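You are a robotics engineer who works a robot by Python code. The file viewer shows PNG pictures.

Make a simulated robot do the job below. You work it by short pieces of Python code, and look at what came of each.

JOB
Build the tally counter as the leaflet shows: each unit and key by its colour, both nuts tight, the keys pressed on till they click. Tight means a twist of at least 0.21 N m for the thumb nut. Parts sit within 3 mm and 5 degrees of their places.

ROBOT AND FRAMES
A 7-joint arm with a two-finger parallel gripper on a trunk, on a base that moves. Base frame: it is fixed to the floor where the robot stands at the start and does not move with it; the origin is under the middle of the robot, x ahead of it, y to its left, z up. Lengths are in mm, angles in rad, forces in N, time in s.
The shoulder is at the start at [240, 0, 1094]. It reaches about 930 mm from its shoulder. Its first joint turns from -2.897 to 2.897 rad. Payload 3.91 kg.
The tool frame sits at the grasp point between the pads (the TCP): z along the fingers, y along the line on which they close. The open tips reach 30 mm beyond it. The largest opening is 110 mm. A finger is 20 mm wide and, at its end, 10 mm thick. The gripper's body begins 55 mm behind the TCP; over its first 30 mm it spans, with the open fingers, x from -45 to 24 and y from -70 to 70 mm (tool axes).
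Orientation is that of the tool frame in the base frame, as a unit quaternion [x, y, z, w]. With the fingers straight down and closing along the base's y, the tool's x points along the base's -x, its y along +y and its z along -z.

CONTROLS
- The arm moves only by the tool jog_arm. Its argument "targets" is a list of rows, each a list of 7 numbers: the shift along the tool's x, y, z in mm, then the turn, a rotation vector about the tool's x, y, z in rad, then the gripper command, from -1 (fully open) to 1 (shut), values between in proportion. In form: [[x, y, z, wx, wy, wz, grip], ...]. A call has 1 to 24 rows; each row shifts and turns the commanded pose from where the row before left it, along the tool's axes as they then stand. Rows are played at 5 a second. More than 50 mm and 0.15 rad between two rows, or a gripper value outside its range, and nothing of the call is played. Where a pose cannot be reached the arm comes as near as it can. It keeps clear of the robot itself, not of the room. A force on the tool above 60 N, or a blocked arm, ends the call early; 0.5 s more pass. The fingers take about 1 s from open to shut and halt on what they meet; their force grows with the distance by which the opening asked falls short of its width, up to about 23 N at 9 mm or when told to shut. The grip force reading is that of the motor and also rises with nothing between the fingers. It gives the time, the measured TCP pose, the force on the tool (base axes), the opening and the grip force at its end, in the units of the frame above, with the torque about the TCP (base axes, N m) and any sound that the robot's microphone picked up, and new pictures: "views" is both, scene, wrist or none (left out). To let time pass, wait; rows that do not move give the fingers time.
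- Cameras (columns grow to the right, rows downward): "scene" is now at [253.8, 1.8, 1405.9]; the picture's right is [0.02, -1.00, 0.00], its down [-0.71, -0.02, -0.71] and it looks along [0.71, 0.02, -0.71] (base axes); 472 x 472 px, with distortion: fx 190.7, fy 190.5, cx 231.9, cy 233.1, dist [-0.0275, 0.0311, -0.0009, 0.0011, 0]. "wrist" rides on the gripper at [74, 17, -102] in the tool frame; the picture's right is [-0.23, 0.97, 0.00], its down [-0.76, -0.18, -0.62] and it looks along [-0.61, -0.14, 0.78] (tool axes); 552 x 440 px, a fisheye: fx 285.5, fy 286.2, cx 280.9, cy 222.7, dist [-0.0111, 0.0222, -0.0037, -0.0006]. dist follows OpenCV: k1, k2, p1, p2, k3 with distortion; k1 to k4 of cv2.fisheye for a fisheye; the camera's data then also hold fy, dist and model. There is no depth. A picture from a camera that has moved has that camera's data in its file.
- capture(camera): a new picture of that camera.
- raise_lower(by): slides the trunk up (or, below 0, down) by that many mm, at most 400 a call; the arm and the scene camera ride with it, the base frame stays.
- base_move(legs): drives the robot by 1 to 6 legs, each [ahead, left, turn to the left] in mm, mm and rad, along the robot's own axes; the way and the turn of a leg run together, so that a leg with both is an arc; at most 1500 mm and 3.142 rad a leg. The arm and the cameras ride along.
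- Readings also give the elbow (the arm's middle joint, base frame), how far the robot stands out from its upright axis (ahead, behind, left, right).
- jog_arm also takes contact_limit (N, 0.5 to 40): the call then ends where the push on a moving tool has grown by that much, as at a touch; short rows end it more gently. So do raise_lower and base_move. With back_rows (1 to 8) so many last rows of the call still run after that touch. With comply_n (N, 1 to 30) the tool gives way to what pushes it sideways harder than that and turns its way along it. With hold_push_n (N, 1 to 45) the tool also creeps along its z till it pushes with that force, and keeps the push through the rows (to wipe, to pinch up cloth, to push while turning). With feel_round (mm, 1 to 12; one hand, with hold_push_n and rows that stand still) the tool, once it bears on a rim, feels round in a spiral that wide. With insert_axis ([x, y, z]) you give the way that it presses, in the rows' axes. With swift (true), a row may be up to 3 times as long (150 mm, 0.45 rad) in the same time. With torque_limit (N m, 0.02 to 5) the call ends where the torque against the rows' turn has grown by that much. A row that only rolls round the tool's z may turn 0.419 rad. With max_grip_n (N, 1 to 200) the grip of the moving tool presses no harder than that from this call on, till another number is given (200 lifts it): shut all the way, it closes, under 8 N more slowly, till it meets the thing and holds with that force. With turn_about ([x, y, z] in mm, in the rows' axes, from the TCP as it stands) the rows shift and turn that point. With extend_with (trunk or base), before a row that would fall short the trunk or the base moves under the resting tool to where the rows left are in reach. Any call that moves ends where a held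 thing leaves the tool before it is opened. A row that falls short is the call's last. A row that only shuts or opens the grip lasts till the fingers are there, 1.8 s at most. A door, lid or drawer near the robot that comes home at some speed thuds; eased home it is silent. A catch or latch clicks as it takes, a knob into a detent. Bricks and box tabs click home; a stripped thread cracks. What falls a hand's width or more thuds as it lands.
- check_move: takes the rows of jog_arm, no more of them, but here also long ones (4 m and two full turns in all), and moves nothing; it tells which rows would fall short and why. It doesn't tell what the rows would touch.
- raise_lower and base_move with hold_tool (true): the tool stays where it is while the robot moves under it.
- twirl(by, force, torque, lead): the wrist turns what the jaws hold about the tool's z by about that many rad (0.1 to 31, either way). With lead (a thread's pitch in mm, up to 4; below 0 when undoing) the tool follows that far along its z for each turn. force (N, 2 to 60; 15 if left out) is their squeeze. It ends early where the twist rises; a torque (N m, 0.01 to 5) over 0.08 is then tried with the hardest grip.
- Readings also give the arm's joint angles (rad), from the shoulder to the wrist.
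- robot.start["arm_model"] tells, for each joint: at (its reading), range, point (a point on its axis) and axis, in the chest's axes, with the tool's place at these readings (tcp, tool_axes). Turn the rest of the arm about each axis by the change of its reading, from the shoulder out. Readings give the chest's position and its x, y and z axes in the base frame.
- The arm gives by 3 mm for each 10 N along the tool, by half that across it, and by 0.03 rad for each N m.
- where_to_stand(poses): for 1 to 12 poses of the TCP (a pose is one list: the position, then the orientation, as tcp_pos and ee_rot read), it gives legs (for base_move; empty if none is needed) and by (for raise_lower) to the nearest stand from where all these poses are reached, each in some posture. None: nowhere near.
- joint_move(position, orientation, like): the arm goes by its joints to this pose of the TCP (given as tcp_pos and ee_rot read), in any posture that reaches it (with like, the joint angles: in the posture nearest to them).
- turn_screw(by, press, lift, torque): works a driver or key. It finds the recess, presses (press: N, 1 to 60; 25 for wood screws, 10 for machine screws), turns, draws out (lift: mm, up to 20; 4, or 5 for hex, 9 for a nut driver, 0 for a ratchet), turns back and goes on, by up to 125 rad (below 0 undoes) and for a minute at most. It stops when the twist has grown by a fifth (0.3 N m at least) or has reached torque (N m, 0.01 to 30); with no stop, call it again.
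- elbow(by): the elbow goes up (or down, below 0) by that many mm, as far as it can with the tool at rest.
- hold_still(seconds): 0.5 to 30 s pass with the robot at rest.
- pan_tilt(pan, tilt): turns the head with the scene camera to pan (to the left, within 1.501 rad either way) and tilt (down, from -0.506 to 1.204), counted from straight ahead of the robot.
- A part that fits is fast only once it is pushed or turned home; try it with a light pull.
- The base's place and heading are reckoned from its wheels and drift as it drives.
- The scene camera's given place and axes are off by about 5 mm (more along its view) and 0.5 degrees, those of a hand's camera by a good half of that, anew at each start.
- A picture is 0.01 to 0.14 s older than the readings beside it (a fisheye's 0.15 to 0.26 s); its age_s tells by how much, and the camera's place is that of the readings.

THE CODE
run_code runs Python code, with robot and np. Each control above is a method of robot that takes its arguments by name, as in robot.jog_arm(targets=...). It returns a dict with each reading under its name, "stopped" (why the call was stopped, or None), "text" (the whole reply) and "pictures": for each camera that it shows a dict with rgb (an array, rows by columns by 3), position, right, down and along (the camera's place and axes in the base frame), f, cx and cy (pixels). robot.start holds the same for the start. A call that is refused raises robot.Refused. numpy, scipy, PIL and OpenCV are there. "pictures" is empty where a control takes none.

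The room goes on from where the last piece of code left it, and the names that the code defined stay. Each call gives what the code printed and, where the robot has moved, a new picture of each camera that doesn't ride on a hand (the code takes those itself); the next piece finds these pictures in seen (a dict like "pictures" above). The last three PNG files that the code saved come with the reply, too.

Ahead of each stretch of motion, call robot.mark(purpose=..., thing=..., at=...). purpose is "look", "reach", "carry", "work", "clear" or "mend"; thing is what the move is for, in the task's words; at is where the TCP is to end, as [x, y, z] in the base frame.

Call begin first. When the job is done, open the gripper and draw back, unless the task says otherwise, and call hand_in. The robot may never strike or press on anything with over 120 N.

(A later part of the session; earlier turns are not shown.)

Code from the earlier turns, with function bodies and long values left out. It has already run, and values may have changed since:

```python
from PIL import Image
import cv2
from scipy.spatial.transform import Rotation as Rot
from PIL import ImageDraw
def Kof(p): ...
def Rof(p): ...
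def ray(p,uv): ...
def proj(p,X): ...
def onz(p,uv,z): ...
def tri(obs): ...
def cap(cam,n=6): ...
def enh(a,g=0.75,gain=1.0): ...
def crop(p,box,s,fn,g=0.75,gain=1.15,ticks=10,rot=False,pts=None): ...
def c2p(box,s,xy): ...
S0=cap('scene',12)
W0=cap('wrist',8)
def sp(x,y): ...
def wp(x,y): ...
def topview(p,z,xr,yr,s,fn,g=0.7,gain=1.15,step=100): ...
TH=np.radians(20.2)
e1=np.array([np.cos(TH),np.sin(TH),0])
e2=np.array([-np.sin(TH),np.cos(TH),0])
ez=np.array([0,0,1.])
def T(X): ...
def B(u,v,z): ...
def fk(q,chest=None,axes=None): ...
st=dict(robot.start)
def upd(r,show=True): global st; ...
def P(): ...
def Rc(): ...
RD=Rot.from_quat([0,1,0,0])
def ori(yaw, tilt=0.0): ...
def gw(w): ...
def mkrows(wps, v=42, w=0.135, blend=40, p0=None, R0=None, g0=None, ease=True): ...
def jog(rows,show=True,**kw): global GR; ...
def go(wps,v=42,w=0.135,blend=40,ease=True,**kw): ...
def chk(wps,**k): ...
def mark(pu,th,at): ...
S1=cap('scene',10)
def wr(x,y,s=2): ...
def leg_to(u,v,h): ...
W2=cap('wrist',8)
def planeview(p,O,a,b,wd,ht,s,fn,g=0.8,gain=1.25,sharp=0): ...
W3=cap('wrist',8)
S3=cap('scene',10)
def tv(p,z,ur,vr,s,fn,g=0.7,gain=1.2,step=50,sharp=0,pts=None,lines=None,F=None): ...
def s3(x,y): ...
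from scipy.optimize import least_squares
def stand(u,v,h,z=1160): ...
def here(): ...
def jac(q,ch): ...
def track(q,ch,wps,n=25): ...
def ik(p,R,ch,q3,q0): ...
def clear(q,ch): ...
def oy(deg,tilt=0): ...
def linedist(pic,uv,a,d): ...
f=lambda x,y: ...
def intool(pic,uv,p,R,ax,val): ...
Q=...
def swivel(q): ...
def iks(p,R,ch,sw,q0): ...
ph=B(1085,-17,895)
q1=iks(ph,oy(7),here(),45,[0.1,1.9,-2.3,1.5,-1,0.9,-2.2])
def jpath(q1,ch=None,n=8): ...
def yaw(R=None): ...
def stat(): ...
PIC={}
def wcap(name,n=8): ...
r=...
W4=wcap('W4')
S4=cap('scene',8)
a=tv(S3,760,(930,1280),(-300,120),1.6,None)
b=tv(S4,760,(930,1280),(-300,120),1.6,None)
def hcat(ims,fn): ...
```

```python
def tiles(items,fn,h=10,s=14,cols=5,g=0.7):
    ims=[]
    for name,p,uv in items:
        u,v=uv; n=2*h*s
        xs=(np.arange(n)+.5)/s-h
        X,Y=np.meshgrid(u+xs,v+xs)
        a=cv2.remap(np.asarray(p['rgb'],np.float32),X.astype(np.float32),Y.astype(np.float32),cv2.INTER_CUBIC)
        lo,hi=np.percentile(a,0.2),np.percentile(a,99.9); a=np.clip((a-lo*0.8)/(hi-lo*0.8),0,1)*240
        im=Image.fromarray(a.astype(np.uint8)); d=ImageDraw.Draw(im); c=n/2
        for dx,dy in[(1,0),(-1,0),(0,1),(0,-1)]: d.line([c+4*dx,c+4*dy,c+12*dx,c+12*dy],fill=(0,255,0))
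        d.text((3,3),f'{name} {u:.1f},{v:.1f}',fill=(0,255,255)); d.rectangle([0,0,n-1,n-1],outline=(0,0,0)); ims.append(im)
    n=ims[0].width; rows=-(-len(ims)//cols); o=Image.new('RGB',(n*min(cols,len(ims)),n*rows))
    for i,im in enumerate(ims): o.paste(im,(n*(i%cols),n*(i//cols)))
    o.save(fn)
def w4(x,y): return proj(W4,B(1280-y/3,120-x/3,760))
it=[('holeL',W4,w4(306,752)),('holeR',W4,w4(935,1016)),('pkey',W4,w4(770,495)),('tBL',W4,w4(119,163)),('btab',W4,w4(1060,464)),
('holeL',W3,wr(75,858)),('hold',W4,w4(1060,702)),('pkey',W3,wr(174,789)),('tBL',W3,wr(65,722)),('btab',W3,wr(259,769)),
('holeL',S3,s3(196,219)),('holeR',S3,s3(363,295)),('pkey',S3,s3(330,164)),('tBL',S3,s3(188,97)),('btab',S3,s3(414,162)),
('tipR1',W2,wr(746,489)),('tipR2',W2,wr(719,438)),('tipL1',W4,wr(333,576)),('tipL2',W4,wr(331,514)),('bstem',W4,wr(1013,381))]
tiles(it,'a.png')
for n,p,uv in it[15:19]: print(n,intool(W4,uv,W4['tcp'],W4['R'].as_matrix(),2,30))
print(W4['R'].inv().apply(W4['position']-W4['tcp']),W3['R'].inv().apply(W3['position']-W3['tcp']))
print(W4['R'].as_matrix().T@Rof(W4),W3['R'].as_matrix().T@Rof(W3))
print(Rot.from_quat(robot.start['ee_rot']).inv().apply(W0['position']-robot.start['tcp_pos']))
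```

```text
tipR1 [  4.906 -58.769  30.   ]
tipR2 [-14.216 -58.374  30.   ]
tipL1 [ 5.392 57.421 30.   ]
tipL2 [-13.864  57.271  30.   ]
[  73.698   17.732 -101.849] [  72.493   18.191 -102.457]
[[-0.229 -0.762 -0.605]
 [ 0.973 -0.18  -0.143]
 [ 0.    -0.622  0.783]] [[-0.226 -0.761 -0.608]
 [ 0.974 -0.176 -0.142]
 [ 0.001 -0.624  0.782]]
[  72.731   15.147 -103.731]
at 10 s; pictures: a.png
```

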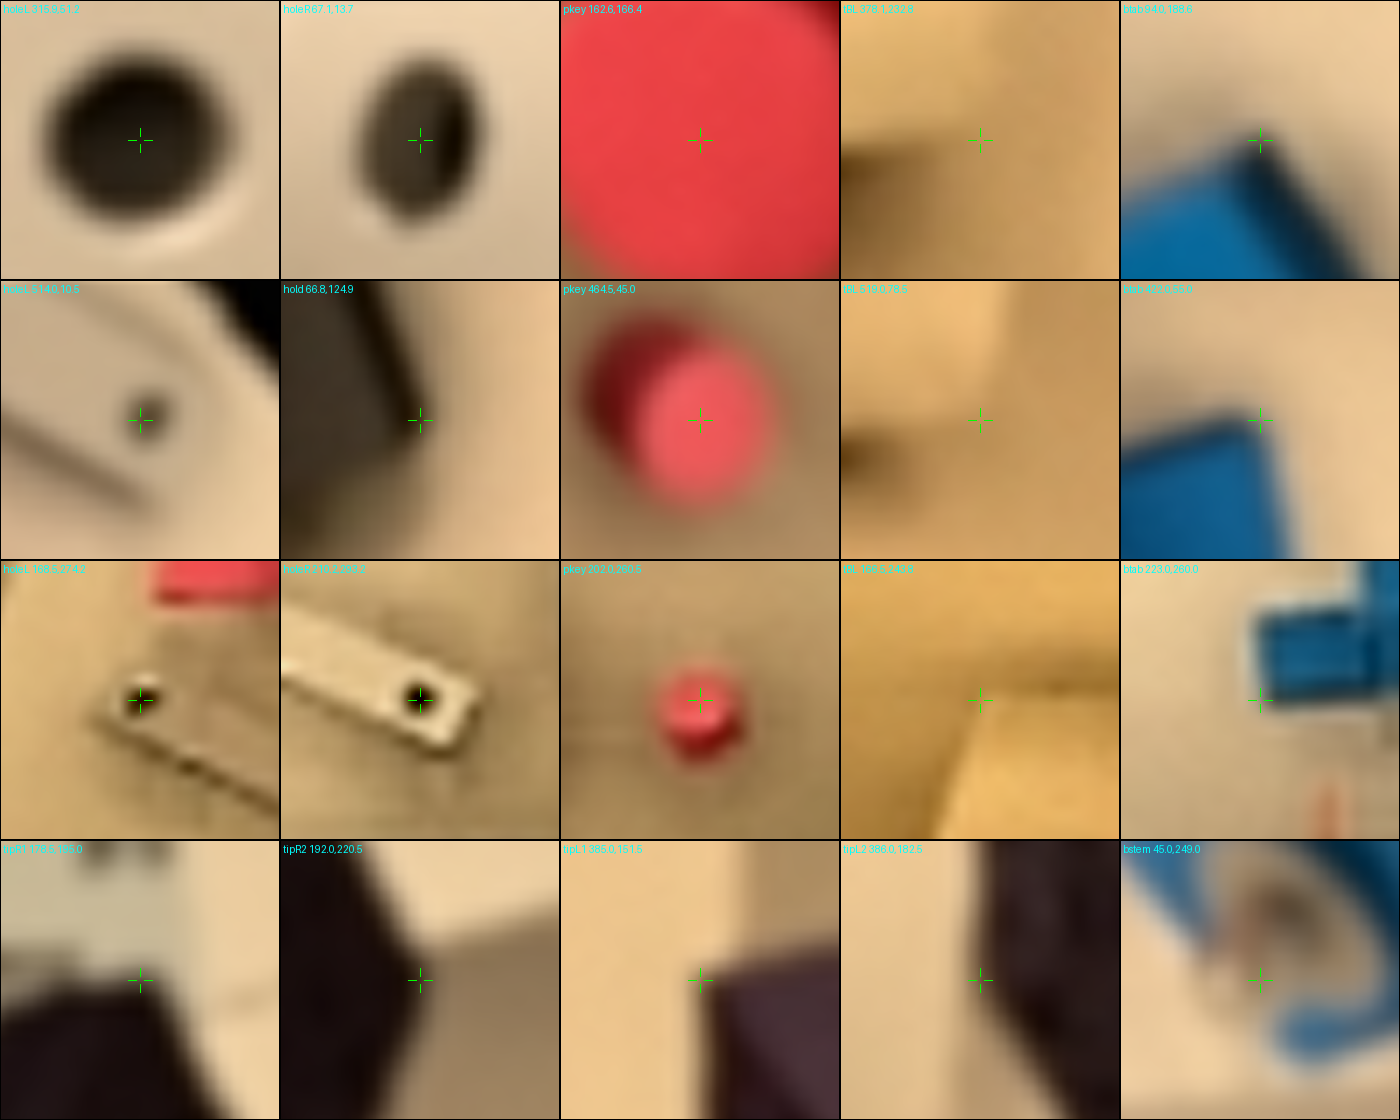

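```python
for p in (S0,S1,S3,S4): print(p['position'],p['right'],p['down'],p['along'])
print(seen['scene']['position'])
np.set_printoptions(precision=4)
for p,pos,R in [(W0,np.array([590,-226.1,1076.3]),RD),(W4,ph,oy(7))]:
    print(R.inv().apply(p['position']-pos)); print(R.as_matrix().T@Rof(p))
np.set_printoptions(precision=3)
print(robot.capture(camera='wrist').keys())
```

```text
[ 253.8    1.8 1405.9] [ 0.022 -1.     0.   ] [-0.708 -0.015 -0.707] [ 0.706  0.015 -0.708]
[ 253.8    1.9 1470.7] [ 0.022 -1.     0.   ] [-0.707 -0.015 -0.707] [ 0.706  0.015 -0.708]
[ 650.1  -27.  1470.8] [ 0.375 -0.927  0.   ] [-0.656 -0.265 -0.707] [ 0.655  0.265 -0.707]
[ 650.9  -26.9 1470.8] [ 0.374 -0.927  0.   ] [-0.656 -0.265 -0.707] [ 0.655  0.265 -0.708]
[ 650.9  -26.9 1470.8]
[  73.5   16.4 -102.3]
[[-0.2258 -0.7626 -0.6062]
 [ 0.9742 -0.177  -0.1402]
 [-0.0004 -0.6221  0.7829]]
[  73.1404   17.2452 -104.    ]
[[-0.2314 -0.7625 -0.6042]
 [ 0.9728 -0.184  -0.1406]
 [-0.0039 -0.6204  0.7843]]
dict_keys(['stopped', 'text', 'taken', 'pictures'])
at 10 s; pictures: none, as the robot has not moved
```

```python
MR=Rot.from_matrix(np.array([[-0.2258,-0.7626,-0.6062],[0.9742,-0.1768,-0.1405],[0,-0.6222,0.7828]])); MP=np.array([73.6,17.05,-102.2])
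def toolpose(p):
    R=Rot.from_matrix(Rof(p))*MR.inv(); return p['position']-R.apply(MP),R
def sync():
    p=robot.capture(camera='wrist')['pictures']['wrist']; t,R=toolpose(p); st['tcp_pos']=t; st['ee_rot']=R.as_quat()
CAL={'w':np.zeros(6),'s':np.zeros(6)}
def C(p,c=None):
    c=CAL['w' if p['model']=='fisheye' else 's'] if c is None else c
    R0=Rot.from_matrix(Rof(p)); R=(R0*Rot.from_rotvec(c[3:])).as_matrix(); q=dict(p); q['position']=p['position']+R0.apply(c[:3]); q['right'],q['down'],q['along']=R.T; return q
def TC(p=None,c=None): # wrist camera in the tool frame
    q=dict(W4 if p is None else p); q['position']=MP; q['right'],q['down'],q['along']=MR.as_matrix().T; return C(q,c)
PIC.update(S3=S3,S4=S4)
OBS={'holeL':{'W4':(315.7,51.1),'W3':(514.5,10.3),'S3':(168.5,274.2)},'holeR':{'W4':(67.1,13.8),'S3':(210.2,293.1)},
'pkey':{'W4':(162.8,166.1),'W3':(464.8,45.4),'S3':(201.8,260.7)},'btab':{'W4':(94,187.6),'W3':(421.7,54.2),'S3':(223.2,260.6)},
'tBL':{'W4':(378.4,232.4),'W3':(520.2,78.5),'S3':(166.5,243.2)},
'baseBL':{'W3':c2p((0,0),4.5,(1336,478)),'S3':s3(650,131)},'tBR':{'W3':c2p((0,0),4.5,(808,715)),'S3':s3(891,119)},
'orBL':{'W3':wr(358,704),'S3':s3(513,128)},'orBR':{'W3':wr(462,682),'S3':s3(608,130)},'leafTR':{'W3':c2p((0,0),4.5,(113,585)),'S3':s3(1205,232)}}
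TIPS=[((179.6,194.2),1,-1),((192.8,220.0),-1,-1),((384.8,151.0),1,1),((386.0,183.5),-1,1)]
def BA(obs,tipz=(29,2.0),extra=None,sig=None):
    names=list(obs); X0=np.array([tri([(C(PIC[k]),np.array(uv)) for k,uv in obs[n].items()])[0] for n in names])
    def f(x):
        cw,cs,tz,tx=x[:6],x[6:12],x[12],x[13]; X=x[14:].reshape(-1,3); cams={}; r=[]
        for n,Xi in zip(names,X):
            for k,uv in obs[n].items():
                if k not in cams: cams[k]=C(PIC[k],cw if k[0]=='W' else cs)
                r+=list((proj(cams[k],Xi)-uv)/0.5)
        tc=TC(c=cw)
        for uv,a,b in TIPS: r+=list((proj(tc,[a*tx,b*55.05,tz])-uv)/0.7)
        r+=list(cw[:3]/2.5)+list(cw[3:]/0.005)+list(cs[:3]/5)+list(cs[3:]/0.008)+[(tz-tipz[0])/tipz[1]]
        if extra: r+=list(extra(dict(zip(names,X)),cw))
        return np.array(r)
    s=least_squares(f,np.r_[CAL['w'],CAL['s'],29,9.5,X0.ravel()],loss='soft_l1',f_scale=1.5,x_scale='jac')
    sd=np.sqrt(np.diag(np.linalg.inv(s.jac.T@s.jac))); x=s.x
    print('cost',round(s.cost,1),'w(tool axes)',MR.apply(x[:3]),np.degrees(x[3:6]),'sd',sd[:3],np.degrees(sd[3:6]),'\n s',x[6:9],np.degrees(x[9:12]),'tip',x[12:14])
    X=x[14:].reshape(-1,3); i=0
    for j,n in enumerate(names):
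        k=2*len(obs[n]); print(n,T(X[j]).round(1),sd[14+3*j:17+3*j].round(1),(s.fun[i:i+k]*0.5).round(1)); i+=k
    print('tips',(s.fun[i:i+8]*0.7).round(1))
    return x[:6],x[6:12],dict(zip(names,X))
CAL['w'],CAL['s'],PT=BA(OBS)
# unit model: x toward tab, y left, z up, origin under body's middle
def upts(d):
    L,W,H,TL,TT=d
    return {'fb+':(-L/2,W/2,0),'fb-':(-L/2,-W/2,0),'ft+':(-L/2,W/2,H),'ft-':(-L/2,-W/2,H),'bt+':(L/2,W/2,H),'bt-':(L/2,-W/2,H),'j+':(L/2,W/2,TT),'j-':(L/2,-W/2,TT),'tt+':(L/2+TL,W/2,TT),'tt-':(L/2+TL,-W/2,TT),'tb+':(L/2+TL,W/2,0),'tb-':(L/2+TL,-W/2,0)}
g=lambda x,y:c2p((130,130),7,(x,y))
o={'fb+':g(427,425),'ft-':g(463,842),'bt+':g(738,518),'bt-':g(849,742),'j-':g(872,553),'j+':g(782,330),'tt+':g(1049,249),'tt-':g(1135,484),'tb+':g(1048,226)}
zt=(PT['btab'][2]+PT['tBL'][2])/2
def f(x):
    M=upts(x[3:]); R=Rot.from_rotvec([0,0,TH+np.radians(x[2])]); return np.concatenate([proj(C(W4),B(x[0],x[1],zt)+R.apply(M[k]))-uv for k,uv in o.items()])
s=least_squares(f,[1150,-70,100,50,36,45,35,4]); print(zt,s.x,s.fun.round(1))
print('wall foot',T(onz(C(W4),np.array([wr(310,713),wr(200,709),wr(85,698)]),0)))
```

```text
cost 5.0 w(tool axes) [ 1.405 -0.003  3.544] [-0.077 -0.056  0.194] sd [0.559 1.108 1.478] [0.196 0.184 0.104] 
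 s [ 4.807 -0.709 -1.97 ] [-0.254  0.503 -0.46 ] tip [27.422  9.473]
holeL [1025.8   14.5  786.9] [0.6 0.5 3. ] [-0.   0.   0.1 -0.   0.   0.2]
holeR [ 948.7 -167.8  787. ] [0.9 1.9 2.7] [-0.   0.  -0.1  0.1]
pkey [1096.1 -115.7  795.5] [1.1 0.8 2.4] [-0.  -0.1 -0.   0.3 -0.  -0.1]
btab [1109.8 -208.   782.9] [1.2 1.2 2.1] [ 0.   0.  -0.1 -0.1 -0.1 -0.2]
tBL [1198.3   69.3  785.8] [2.5 2.2 4. ] [ 0.   0.  -0.  -0.1  0.2  0. ]
baseBL [1158.2 -475.7  792.9] [ 7.   2.1 10.3] [0.1 0.1 0.1 0.2]
tBR [1193.1 -764.8  787.8] [25.5 10.5 27.5] [-0.1  0.  -0.3 -0.1]
orBL [1164.  -318.8  785.6] [4.4 3.4 7.6] [-0.  -0.  -0.  -0.1]
orBR [1154.3 -426.6  796.8] [5.9 2.6 9.1] [0.1 0.1 0.1 0.2]
leafTR [ 882.4 -739.2 1045.3] [3.2 5.8 5.4] [ 0.1 -0.1  0.1 -0.2]
tips [-0.1 -0.4  0.1  0.4 -0.1  0.3 -0.  -0.4]
784.3488864976614 [1139.783  -75.533  101.104   50.412   32.796   44.124   33.701    6.602] [-0.3 -0.3  0.2 -0.  -0.2 -0.5  0.5  0.6  0.5 -0.5 -0.7  0.5  0.2  0.5 -0.4 -0.5  0.3  0.2]
wall foot [[1211.376  388.833    0.   ]
 [1210.131  624.308    0.   ]
 [1208.052  933.011    0.   ]]
at 10 s; pictures: none, as the robot has not moved
```

```python
_upd=upd
def upd(r,show=True):
    _upd(r,False); sync()
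    if show:
        q=st['joint angles']
        print('t',r.get('time_s'),'uvz',T(P()).round(1),'yaw',round(yaw(),2),'zax',T(Rc().as_matrix()[:,2])[:2],'F',T(r['wrist_force']).round(1),'M',T(r['wrist_torque']).round(2),'w',r.get('gripper_width'),'gf',r.get('grasp_force'),'stop',r['stopped'],'\n   q',q,'sw',round(swivel(q)),'clear',clear(q,here()),'chestz',st['chest position'][2],
              {k:v for k,v in r.items() if k not in robot.start})
    return r
sync()
go([(B(1137,-72,890),oy(11.1),gw(74)),(B(1139.8,-75.5,868),)],v=32,blend=15)
W5=wcap('W5')
crop(W5,(0,0,552,440),2,'a.png',rot=True)
crop(W5,(180,100,380,260),7,'b.png')
```

```text
t 11.6 uvz [1141.1  -76.6  867.7] yaw 11.18 zax [ 0.    -0.001] F [ 0.6  0.1 -0.7] M [-0.03 -0.03 -0.03] w 74.0 gf 0.1 stop None 
   q [0.302, 1.827, -2.131, 1.442, -1.201, 1.075, -2.358] sw 56 clear [198. 195. 197. 336.] chestz 1159.4 {"joints allow a turn about the tool's z of": [5.585, -0.698]}
at 12 s; pictures: scene, a.png, b.png
```

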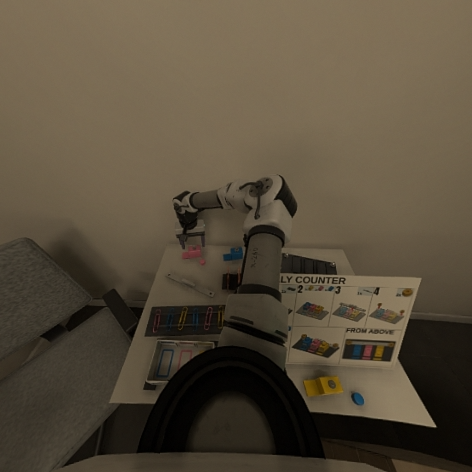

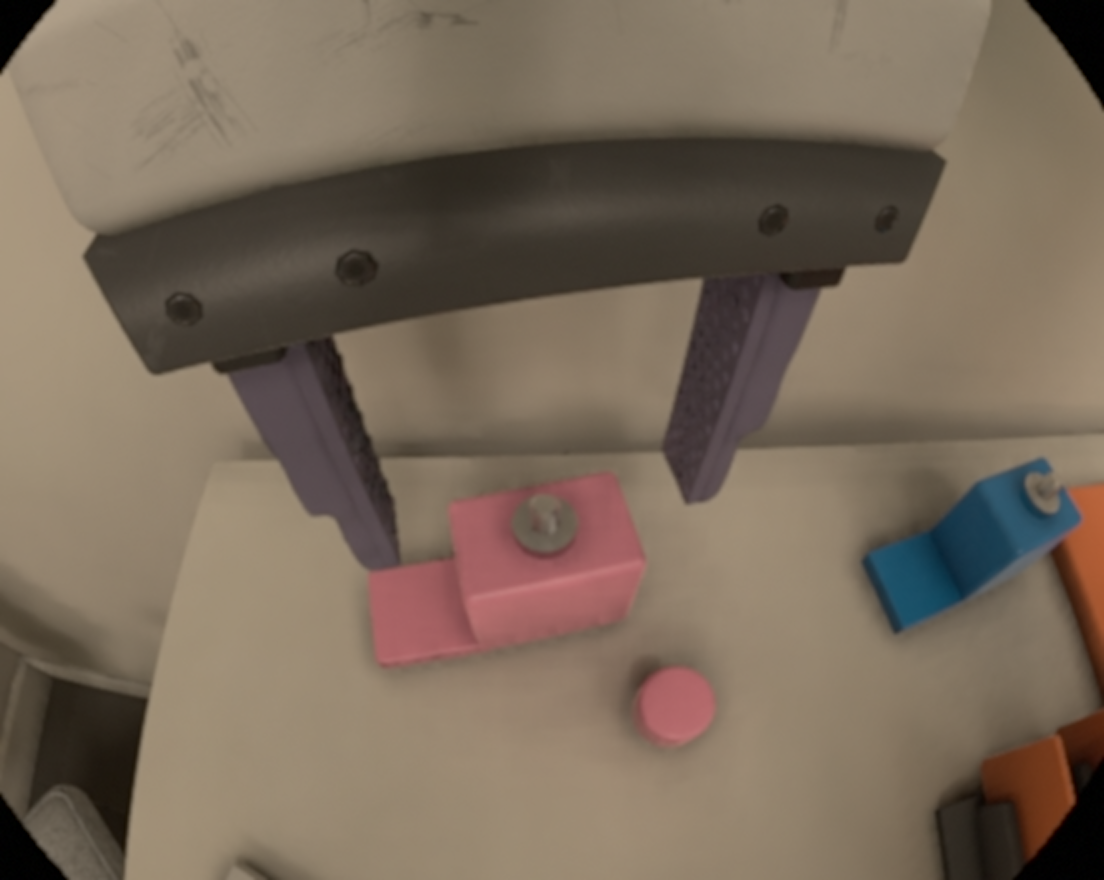

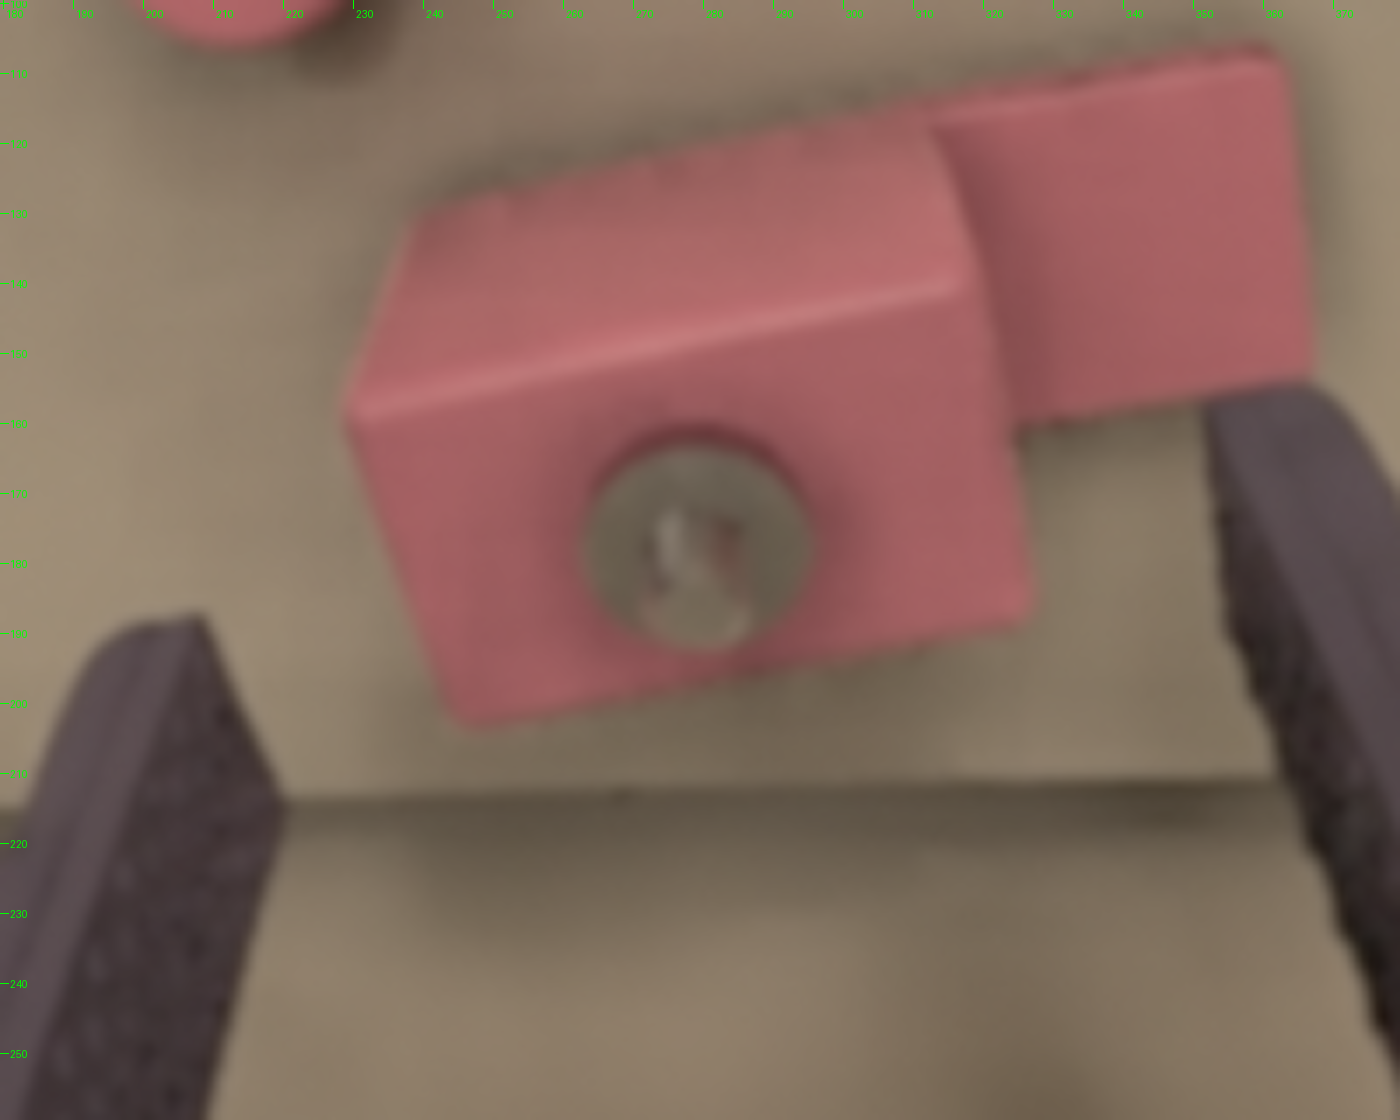

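```python
g5=lambda x,y:c2p((180,100),7,(x,y))
o5={'fb+':g5(418,212),'ft+':g5(338,412),'ft-':g5(455,738),'bt+':g5(979,282),'bt-':g5(1042,620),'j+':g5(932,117),'tt+':g5(1291,59),'tt-':g5(1320,382),'tb+':g5(1278,36)}
for k in o:
    if k in o5 and k!='j+': OBS['p'+k]={'W4':o[k],'W5':o5[k]}
OBS['pcollar']={'W4':g(580,728),'W5':g5(696,548)}
OBS['pstem']={'W4':g(570,785),'W5':g5(700,615)}
OBS['pkey']['W5']=wr(676,704); OBS['btab']['W5']=wr(895,634); OBS['tBL']['W5']=wr(214,462)
OBS['bcollar']={'W4':(47.5,244.8),'W5':wr(1043,492),'W3':wr(290,714)}
CAL['w'],CAL['s'],PT=BA(OBS)
def f(x):
    M=upts(x[4:]); R=Rot.from_rotvec([0,0,TH+np.radians(x[3])]); return np.concatenate([proj(C(W),B(*x[:3])+R.apply(M[k]))-uv for W,oo in((W4,o),(W5,o5)) for k,uv in oo.items()])
s=least_squares(f,[1150,-70,784,100,50,36,45,35,4]); print(s.x,s.fun.round(1))
tiles([(n+k,PIC[k],uv) for n in('pkey','btab','tBL','bcollar','pcollar') for k,uv in OBS[n].items() if k[0]=='W'],'a.png',h=23,s=6)
```

```text
cost 24.0 w(tool axes) [0.201 0.768 3.759] [ 0.349 -0.448  0.349] sd [0.401 1.    1.43 ] [0.112 0.117 0.075] 
 s [ 3.994 -0.548 -2.343] [-0.386  0.645 -0.267] tip [28.054  9.41 ]
holeL [1025.5   14.7  785.9] [0.5 0.5 2.8] [-0.   0.1  0.2 -0.3 -0.1  0.1]
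holeR [ 946.9 -168.   786.5] [0.7 1.8 2.7] [-0.   0.  -0.1  0.1]
pkey [1095.5 -116.   794. ] [0.6 0.5 2.1] [ 0.5 -0.   0.1  0.2 -0.1 -0.2 -0.3 -0.1]
btab [1109.3 -209.   781.2] [0.9 0.8 2. ] [ 0.7  0.5 -0.2  0.2 -0.  -0.3 -0.3 -0.6]
tBL [1204.6   70.9  775.9] [1.5 1.8 3.1] [-0.3 -0.5 -1.5  0.1  0.4  0.1  0.8  0.5]
baseBL [1153.9 -476.5  793. ] [ 6.7  1.8 10.4] [0.1 0.1 0.1 0.2]
tBR [1181.  -759.1  795.6] [22.8  9.8 25.4] [-0.2  0.  -0.3 -0.1]
orBL [1161.7 -320.1  784.3] [4.2 3.3 7.6] [-0.  -0.  -0.  -0.1]
orBR [1150.7 -427.6  796.3] [5.6 2.3 9.2] [0.1 0.1 0.1 0.3]
leafTR [ 880.2 -741.4 1042.8] [3.  5.6 5.2] [ 0.1 -0.1  0.1 -0.2]
pfb+ [1129.6 -105.2  780.1] [1.  0.4 2.7] [-0.1 -0.1  0.   0.1]
pft- [1163.1 -100.1  823.2] [1.6 0.4 2.7] [-0.3 -0.5  0.2  0.4]
pbt+ [1122.5  -55.6  822.1] [0.6 0.4 2.1] [ 0.1  0.2 -0.1 -0.1]
pbt- [1152.9  -49.4  823.2] [0.9 0.5 2.3] [-0.2 -0.4  0.1  0.3]
ptt+ [1114.3  -21.5  784.5] [0.6 0.5 2.3] [ 0.2  0.3 -0.1 -0.2]
ptt- [1149.  -15.  783.] [0.8 0.6 2.4] [ 0.1  0.1 -0.  -0.1]
ptb+ [1113.3  -21.6  779.9] [0.6 0.5 2.3] [ 0.1  0.1 -0.1 -0.1]
pcollar [1142.3  -78.   828.5] [1.2 0.4 2.6] [-0.5 -1.   0.3  0.6]
pstem [1143.2  -77.7  837.2] [1.1 0.4 2.5] [-0.5 -0.9  0.3  0.5]
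bcollar [1136.3 -265.1  831. ] [0.9 0.9 1.9] [ 0.2 -0.3 -0.2  0.1  0.1  0.1]
tips [ 0.   0.1  0.2  0.8 -0.2 -0.1  0.1 -0.9]
[1142.167  -77.755  777.256  100.698   51.488   33.088   45.974   34.732    7.345] [ 0.2 -0.5 -0.1 -0.4 -0.4 -0.5  0.   0.3  0.2 -0.6 -0.6  0.8  0.4  0.8 -0.4 -0.6  0.6  0.2 -0.5  0.3 -0.1 -0.4  0.4  0.6  0.3 -1.8  0.2  1.4  0.1
  0.8  0.1  0.4  0.4 -1.5 -0.8  0.9]
at 12 s; pictures: a.png
```

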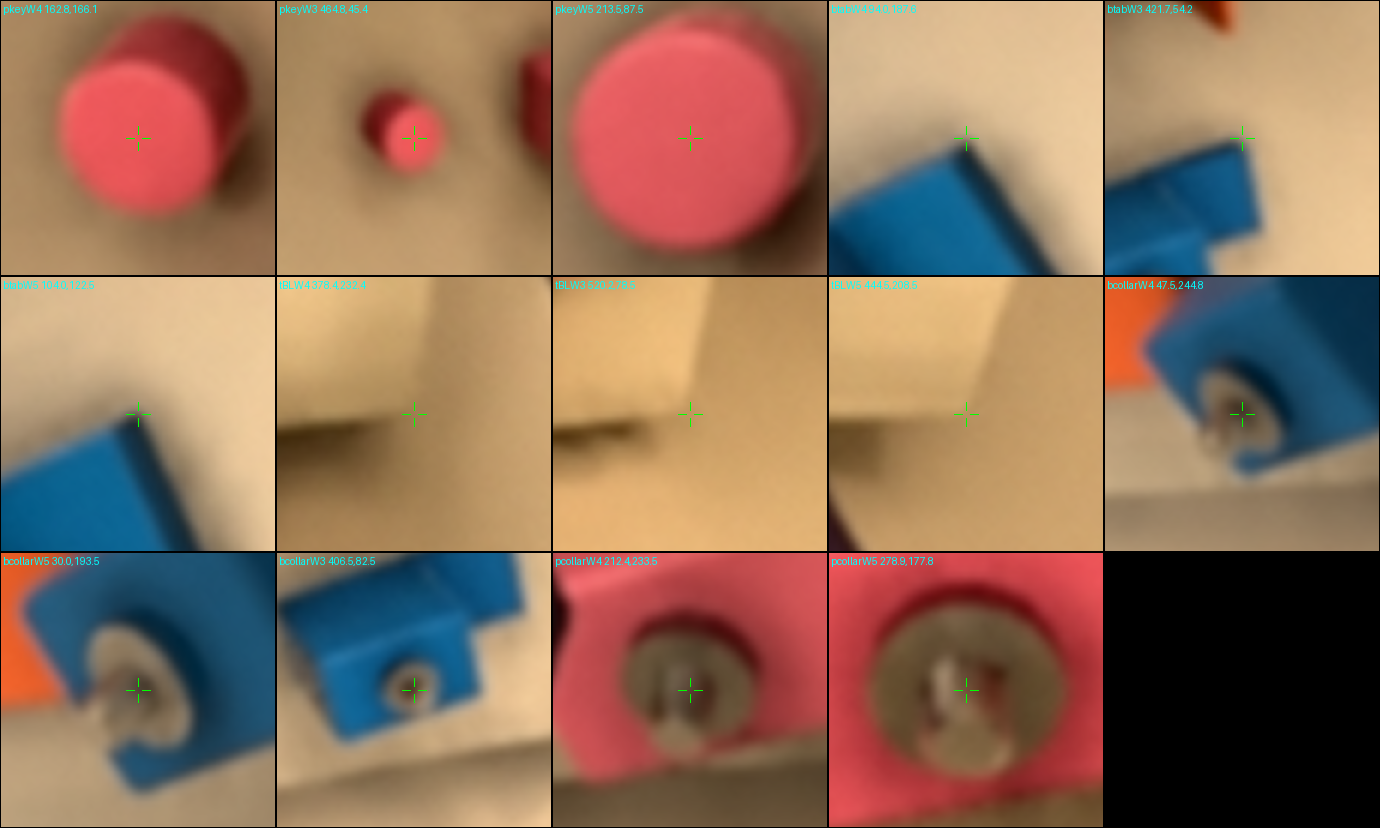

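```python
Z=lambda g:[0,0,0,0,0,0,g]
mark('reach','pink unit',B(1141.5,-77,823))
jog(mkrows([(B(1141.5,-77,823),oy(10.8))],v=22)+[Z(1.0)])
W6=wcap('W6')
crop(W6,(0,0,552,440),2,'a.png',rot=True)
crop(W6,(190,130,410,300),6,'b.png')
```

```text
t 14.1 uvz [1140.4  -76.   823.2] yaw 11.15 zax [0.    0.001] F [-0.4  0.1 -0.8] M [ 0.02 -0.01 -0.01] w 51.4 gf 23.5 stop None 
   q [0.281, 1.752, -2.171, 1.405, -1.25, 1.026, -2.351] sw 56 clear [176. 169. 174. 335.] chestz 1159.4 {"joints allow a turn about the tool's z of": [5.411, -0.698]}
at 14 s; pictures: scene, a.png, b.png
```

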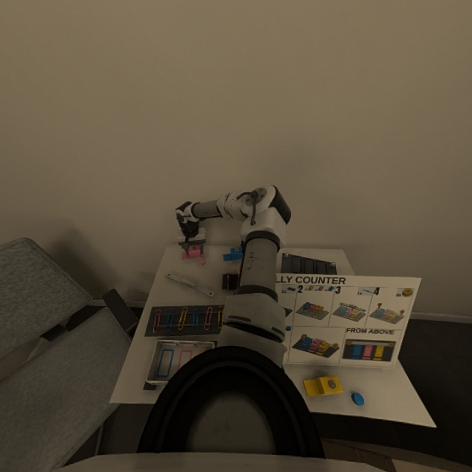

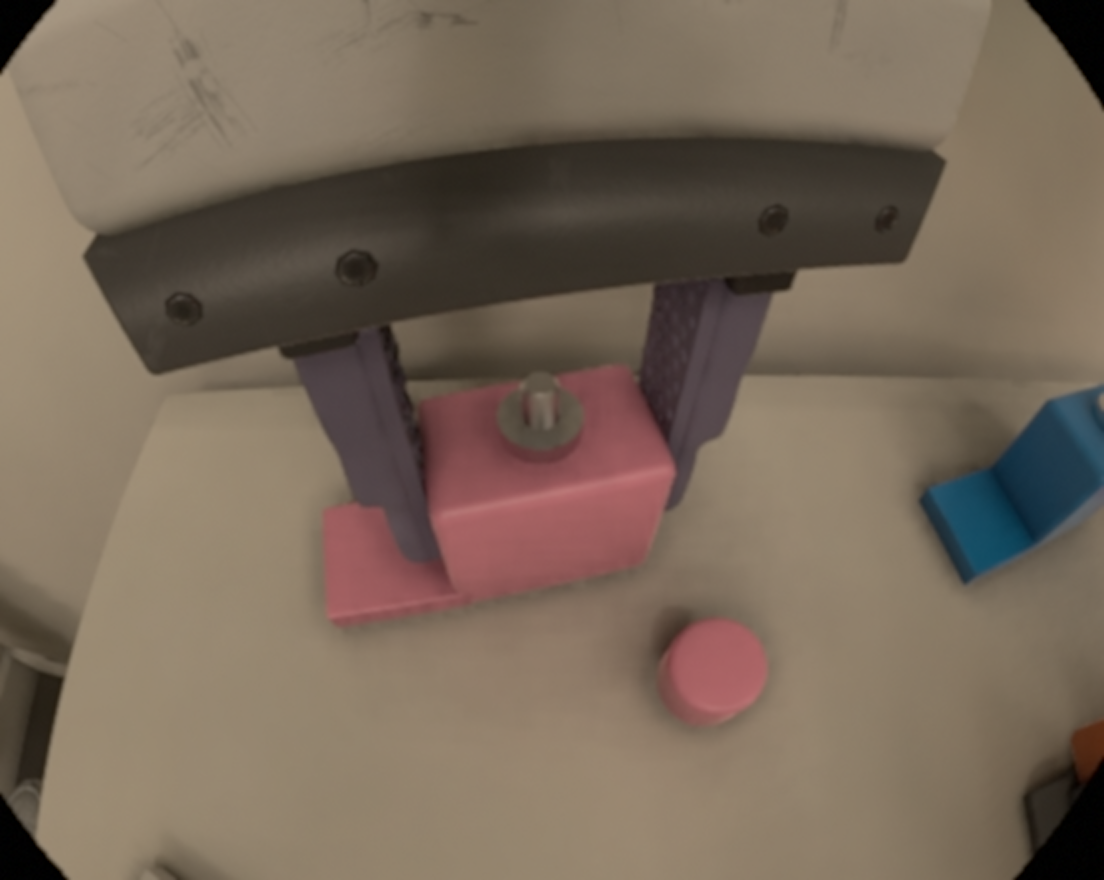

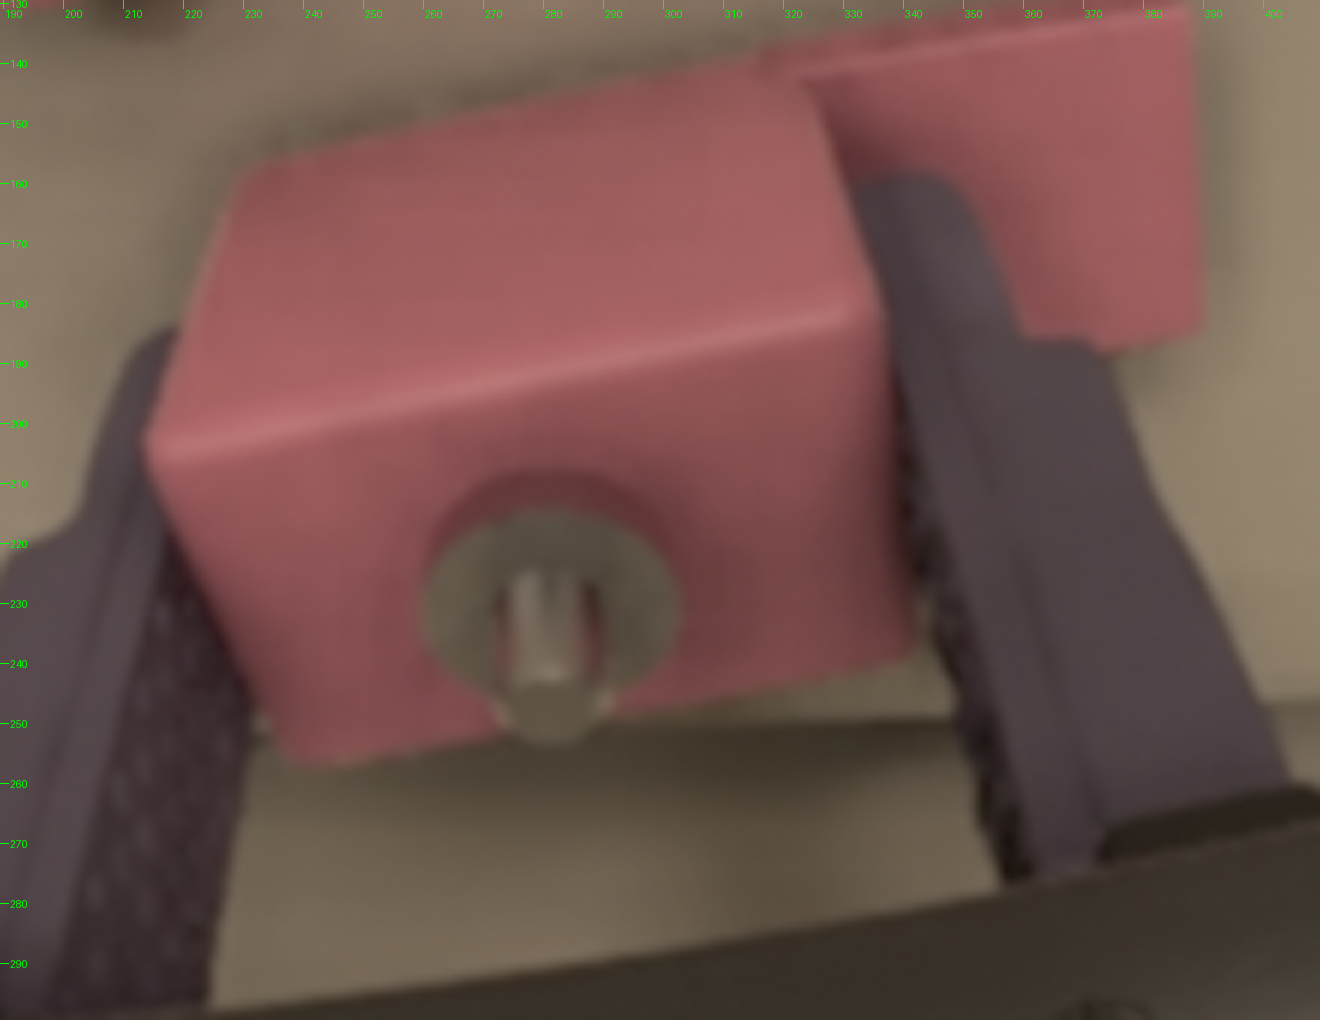

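```python
tv(C(W3),788,(970,1200),(-780,-440),4,'a.png',sharp=1,step=20)
Q=track([0.188, 1.984, -2.204, 1.595, -1.079, 0.983, -2.135],here(),[(B(1137,-72,890),oy(11.1)),(B(1139.8,-75.5,868),),(B(1140,-76,823),)],n=4)
for q in Q[3::4]: print(q,swivel(q))
wps=[(B(1138,-77,890),),(B(1085,-250,925),oy(-40)),(B(1065,-578,890),oy(-102.5)),(B(1065,-578,832),)]
Q=track(st['joint angles'],here(),wps,n=6)
for q in Q[1::2]: print(q,round(swivel(q)),clear(q,here()))
for sw in (35,45,55,65):
    q=iks(B(1065,-578,832),oy(-102.5),here(),sw,Q[-1]);print(sw,q,clear(q,here()))
```

```text
[ 0.269  1.928 -2.203  1.466 -1.078  1.031 -2.386] 49.519885483089716
[ 0.261  1.89  -2.226  1.445 -1.099  1.007 -2.39 ] 49.57236412999705
[ 0.235  1.813 -2.271  1.405 -1.141  0.955 -2.383] 49.55946767658292
[ 0.296  1.79  -2.149  1.43  -1.229  1.05  -2.352] 56 [187. 182. 185. 335.]
[ 0.311  1.827 -2.125  1.451 -1.207  1.075 -2.354] 56 [198. 195. 196. 334.]
[ 0.325  1.863 -2.101  1.468 -1.184  1.102 -2.358] 56 [208. 208. 208. 333.]
[ 0.462  1.949 -2.121  1.614 -1.157  1.045 -2.099] 53 [236. 235. 208. 282.]
[ 0.594  2.032 -2.141  1.729 -1.121  0.992 -1.871] 49 [263. 263. 202. 234.]
[ 0.722  2.111 -2.161  1.813 -1.076  0.944 -1.674] 46 [288. 293. 195. 194.]
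[ 0.891  2.123 -2.234  1.791 -1.036  0.894 -1.558] 42 [304. 303. 179. 178.]
[ 1.017  2.093 -2.308  1.675 -0.974  0.888 -1.472] 40 [311. 303. 161. 172.]
[ 1.094  2.019 -2.375  1.462 -0.895  0.93  -1.4  ] 39 [308. 286. 143. 165.]
[ 1.082  1.986 -2.394  1.451 -0.912  0.905 -1.393] 39 [300. 274. 130. 165.]
[ 1.07   1.952 -2.413  1.436 -0.929  0.882 -1.387] 39 [291. 261. 118. 165.]
[ 1.058  1.917 -2.431  1.418 -0.945  0.859 -1.382] 39 [281. 247. 106. 165.]
35 [ 1.022  1.945 -2.495  1.418 -0.87   0.825 -1.418] [283. 251. 110. 165.]
45 [ 1.112  1.869 -2.332  1.418 -1.057  0.918 -1.334] [275. 241.  98. 165.]
55 [ 1.186  1.781 -2.181  1.418 -1.222  1.021 -1.276] [264. 230.  84. 165.]
65 [ 1.245  1.683 -2.039  1.418 -1.372  1.131 -1.241] [253. 219.  68. 165.]
at 14 s; pictures: a.png
```

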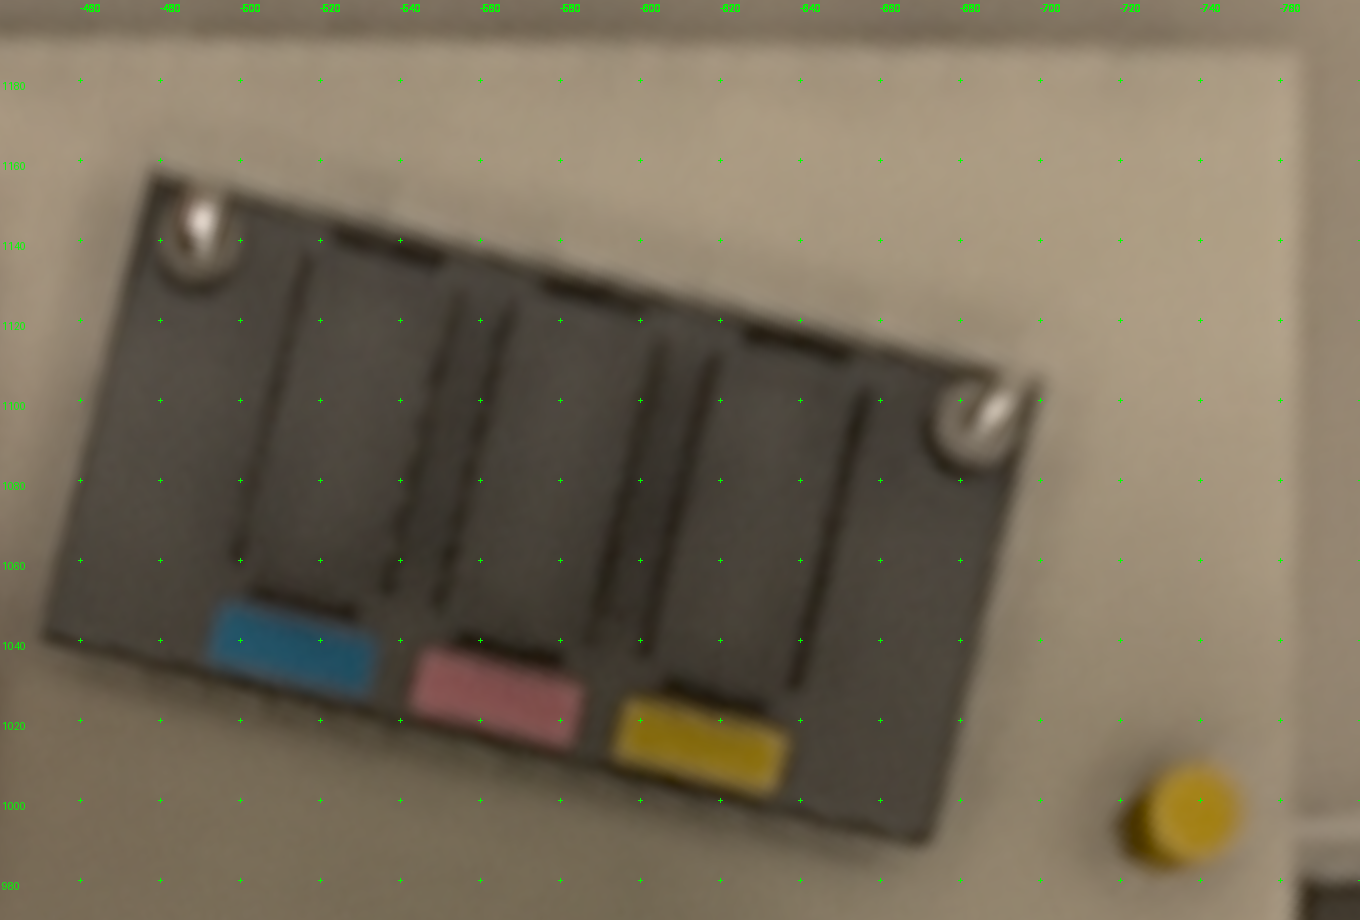

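```python
mark('carry','pink unit',B(1065,-574,831))
wps=[(B(1138,-77,895),),(B(1085,-230,930),oy(-35)),(B(1072,-470,920),oy(-103.2)),(B(1070,-552,892),)]
chk(wps)
go(wps)
W7=wcap('W7'); S7=cap('scene',8); PIC['S7']=S7
crop(W7,(0,0,552,440),2,'a.png',rot=True)
tv(C(W7),788,(970,1200),(-780,-440),4,'b.png',sharp=1,step=20,g=0.6)
crop(S7,(240,190,400,330),7,'c.png')
```

```text
20 rows: every row is in reach
t 18.5 uvz [1068.9 -553.   892.8] yaw -103.2 zax [ 0.005 -0.004] F [ 0.5 -0.2 -0.6] M [0.02 0.02 0.02] w 51.4 gf 23.0 stop None 
   q [1.244, 1.822, -2.016, 1.524, -1.276, 1.147, -1.171] sw 62 clear [288. 256. 121. 168.] chestz 1159.7 {"joints allow a turn about the tool's z of": [4.363, -1.745]}
at 19 s; pictures: scene, a.png, b.png, c.png
```

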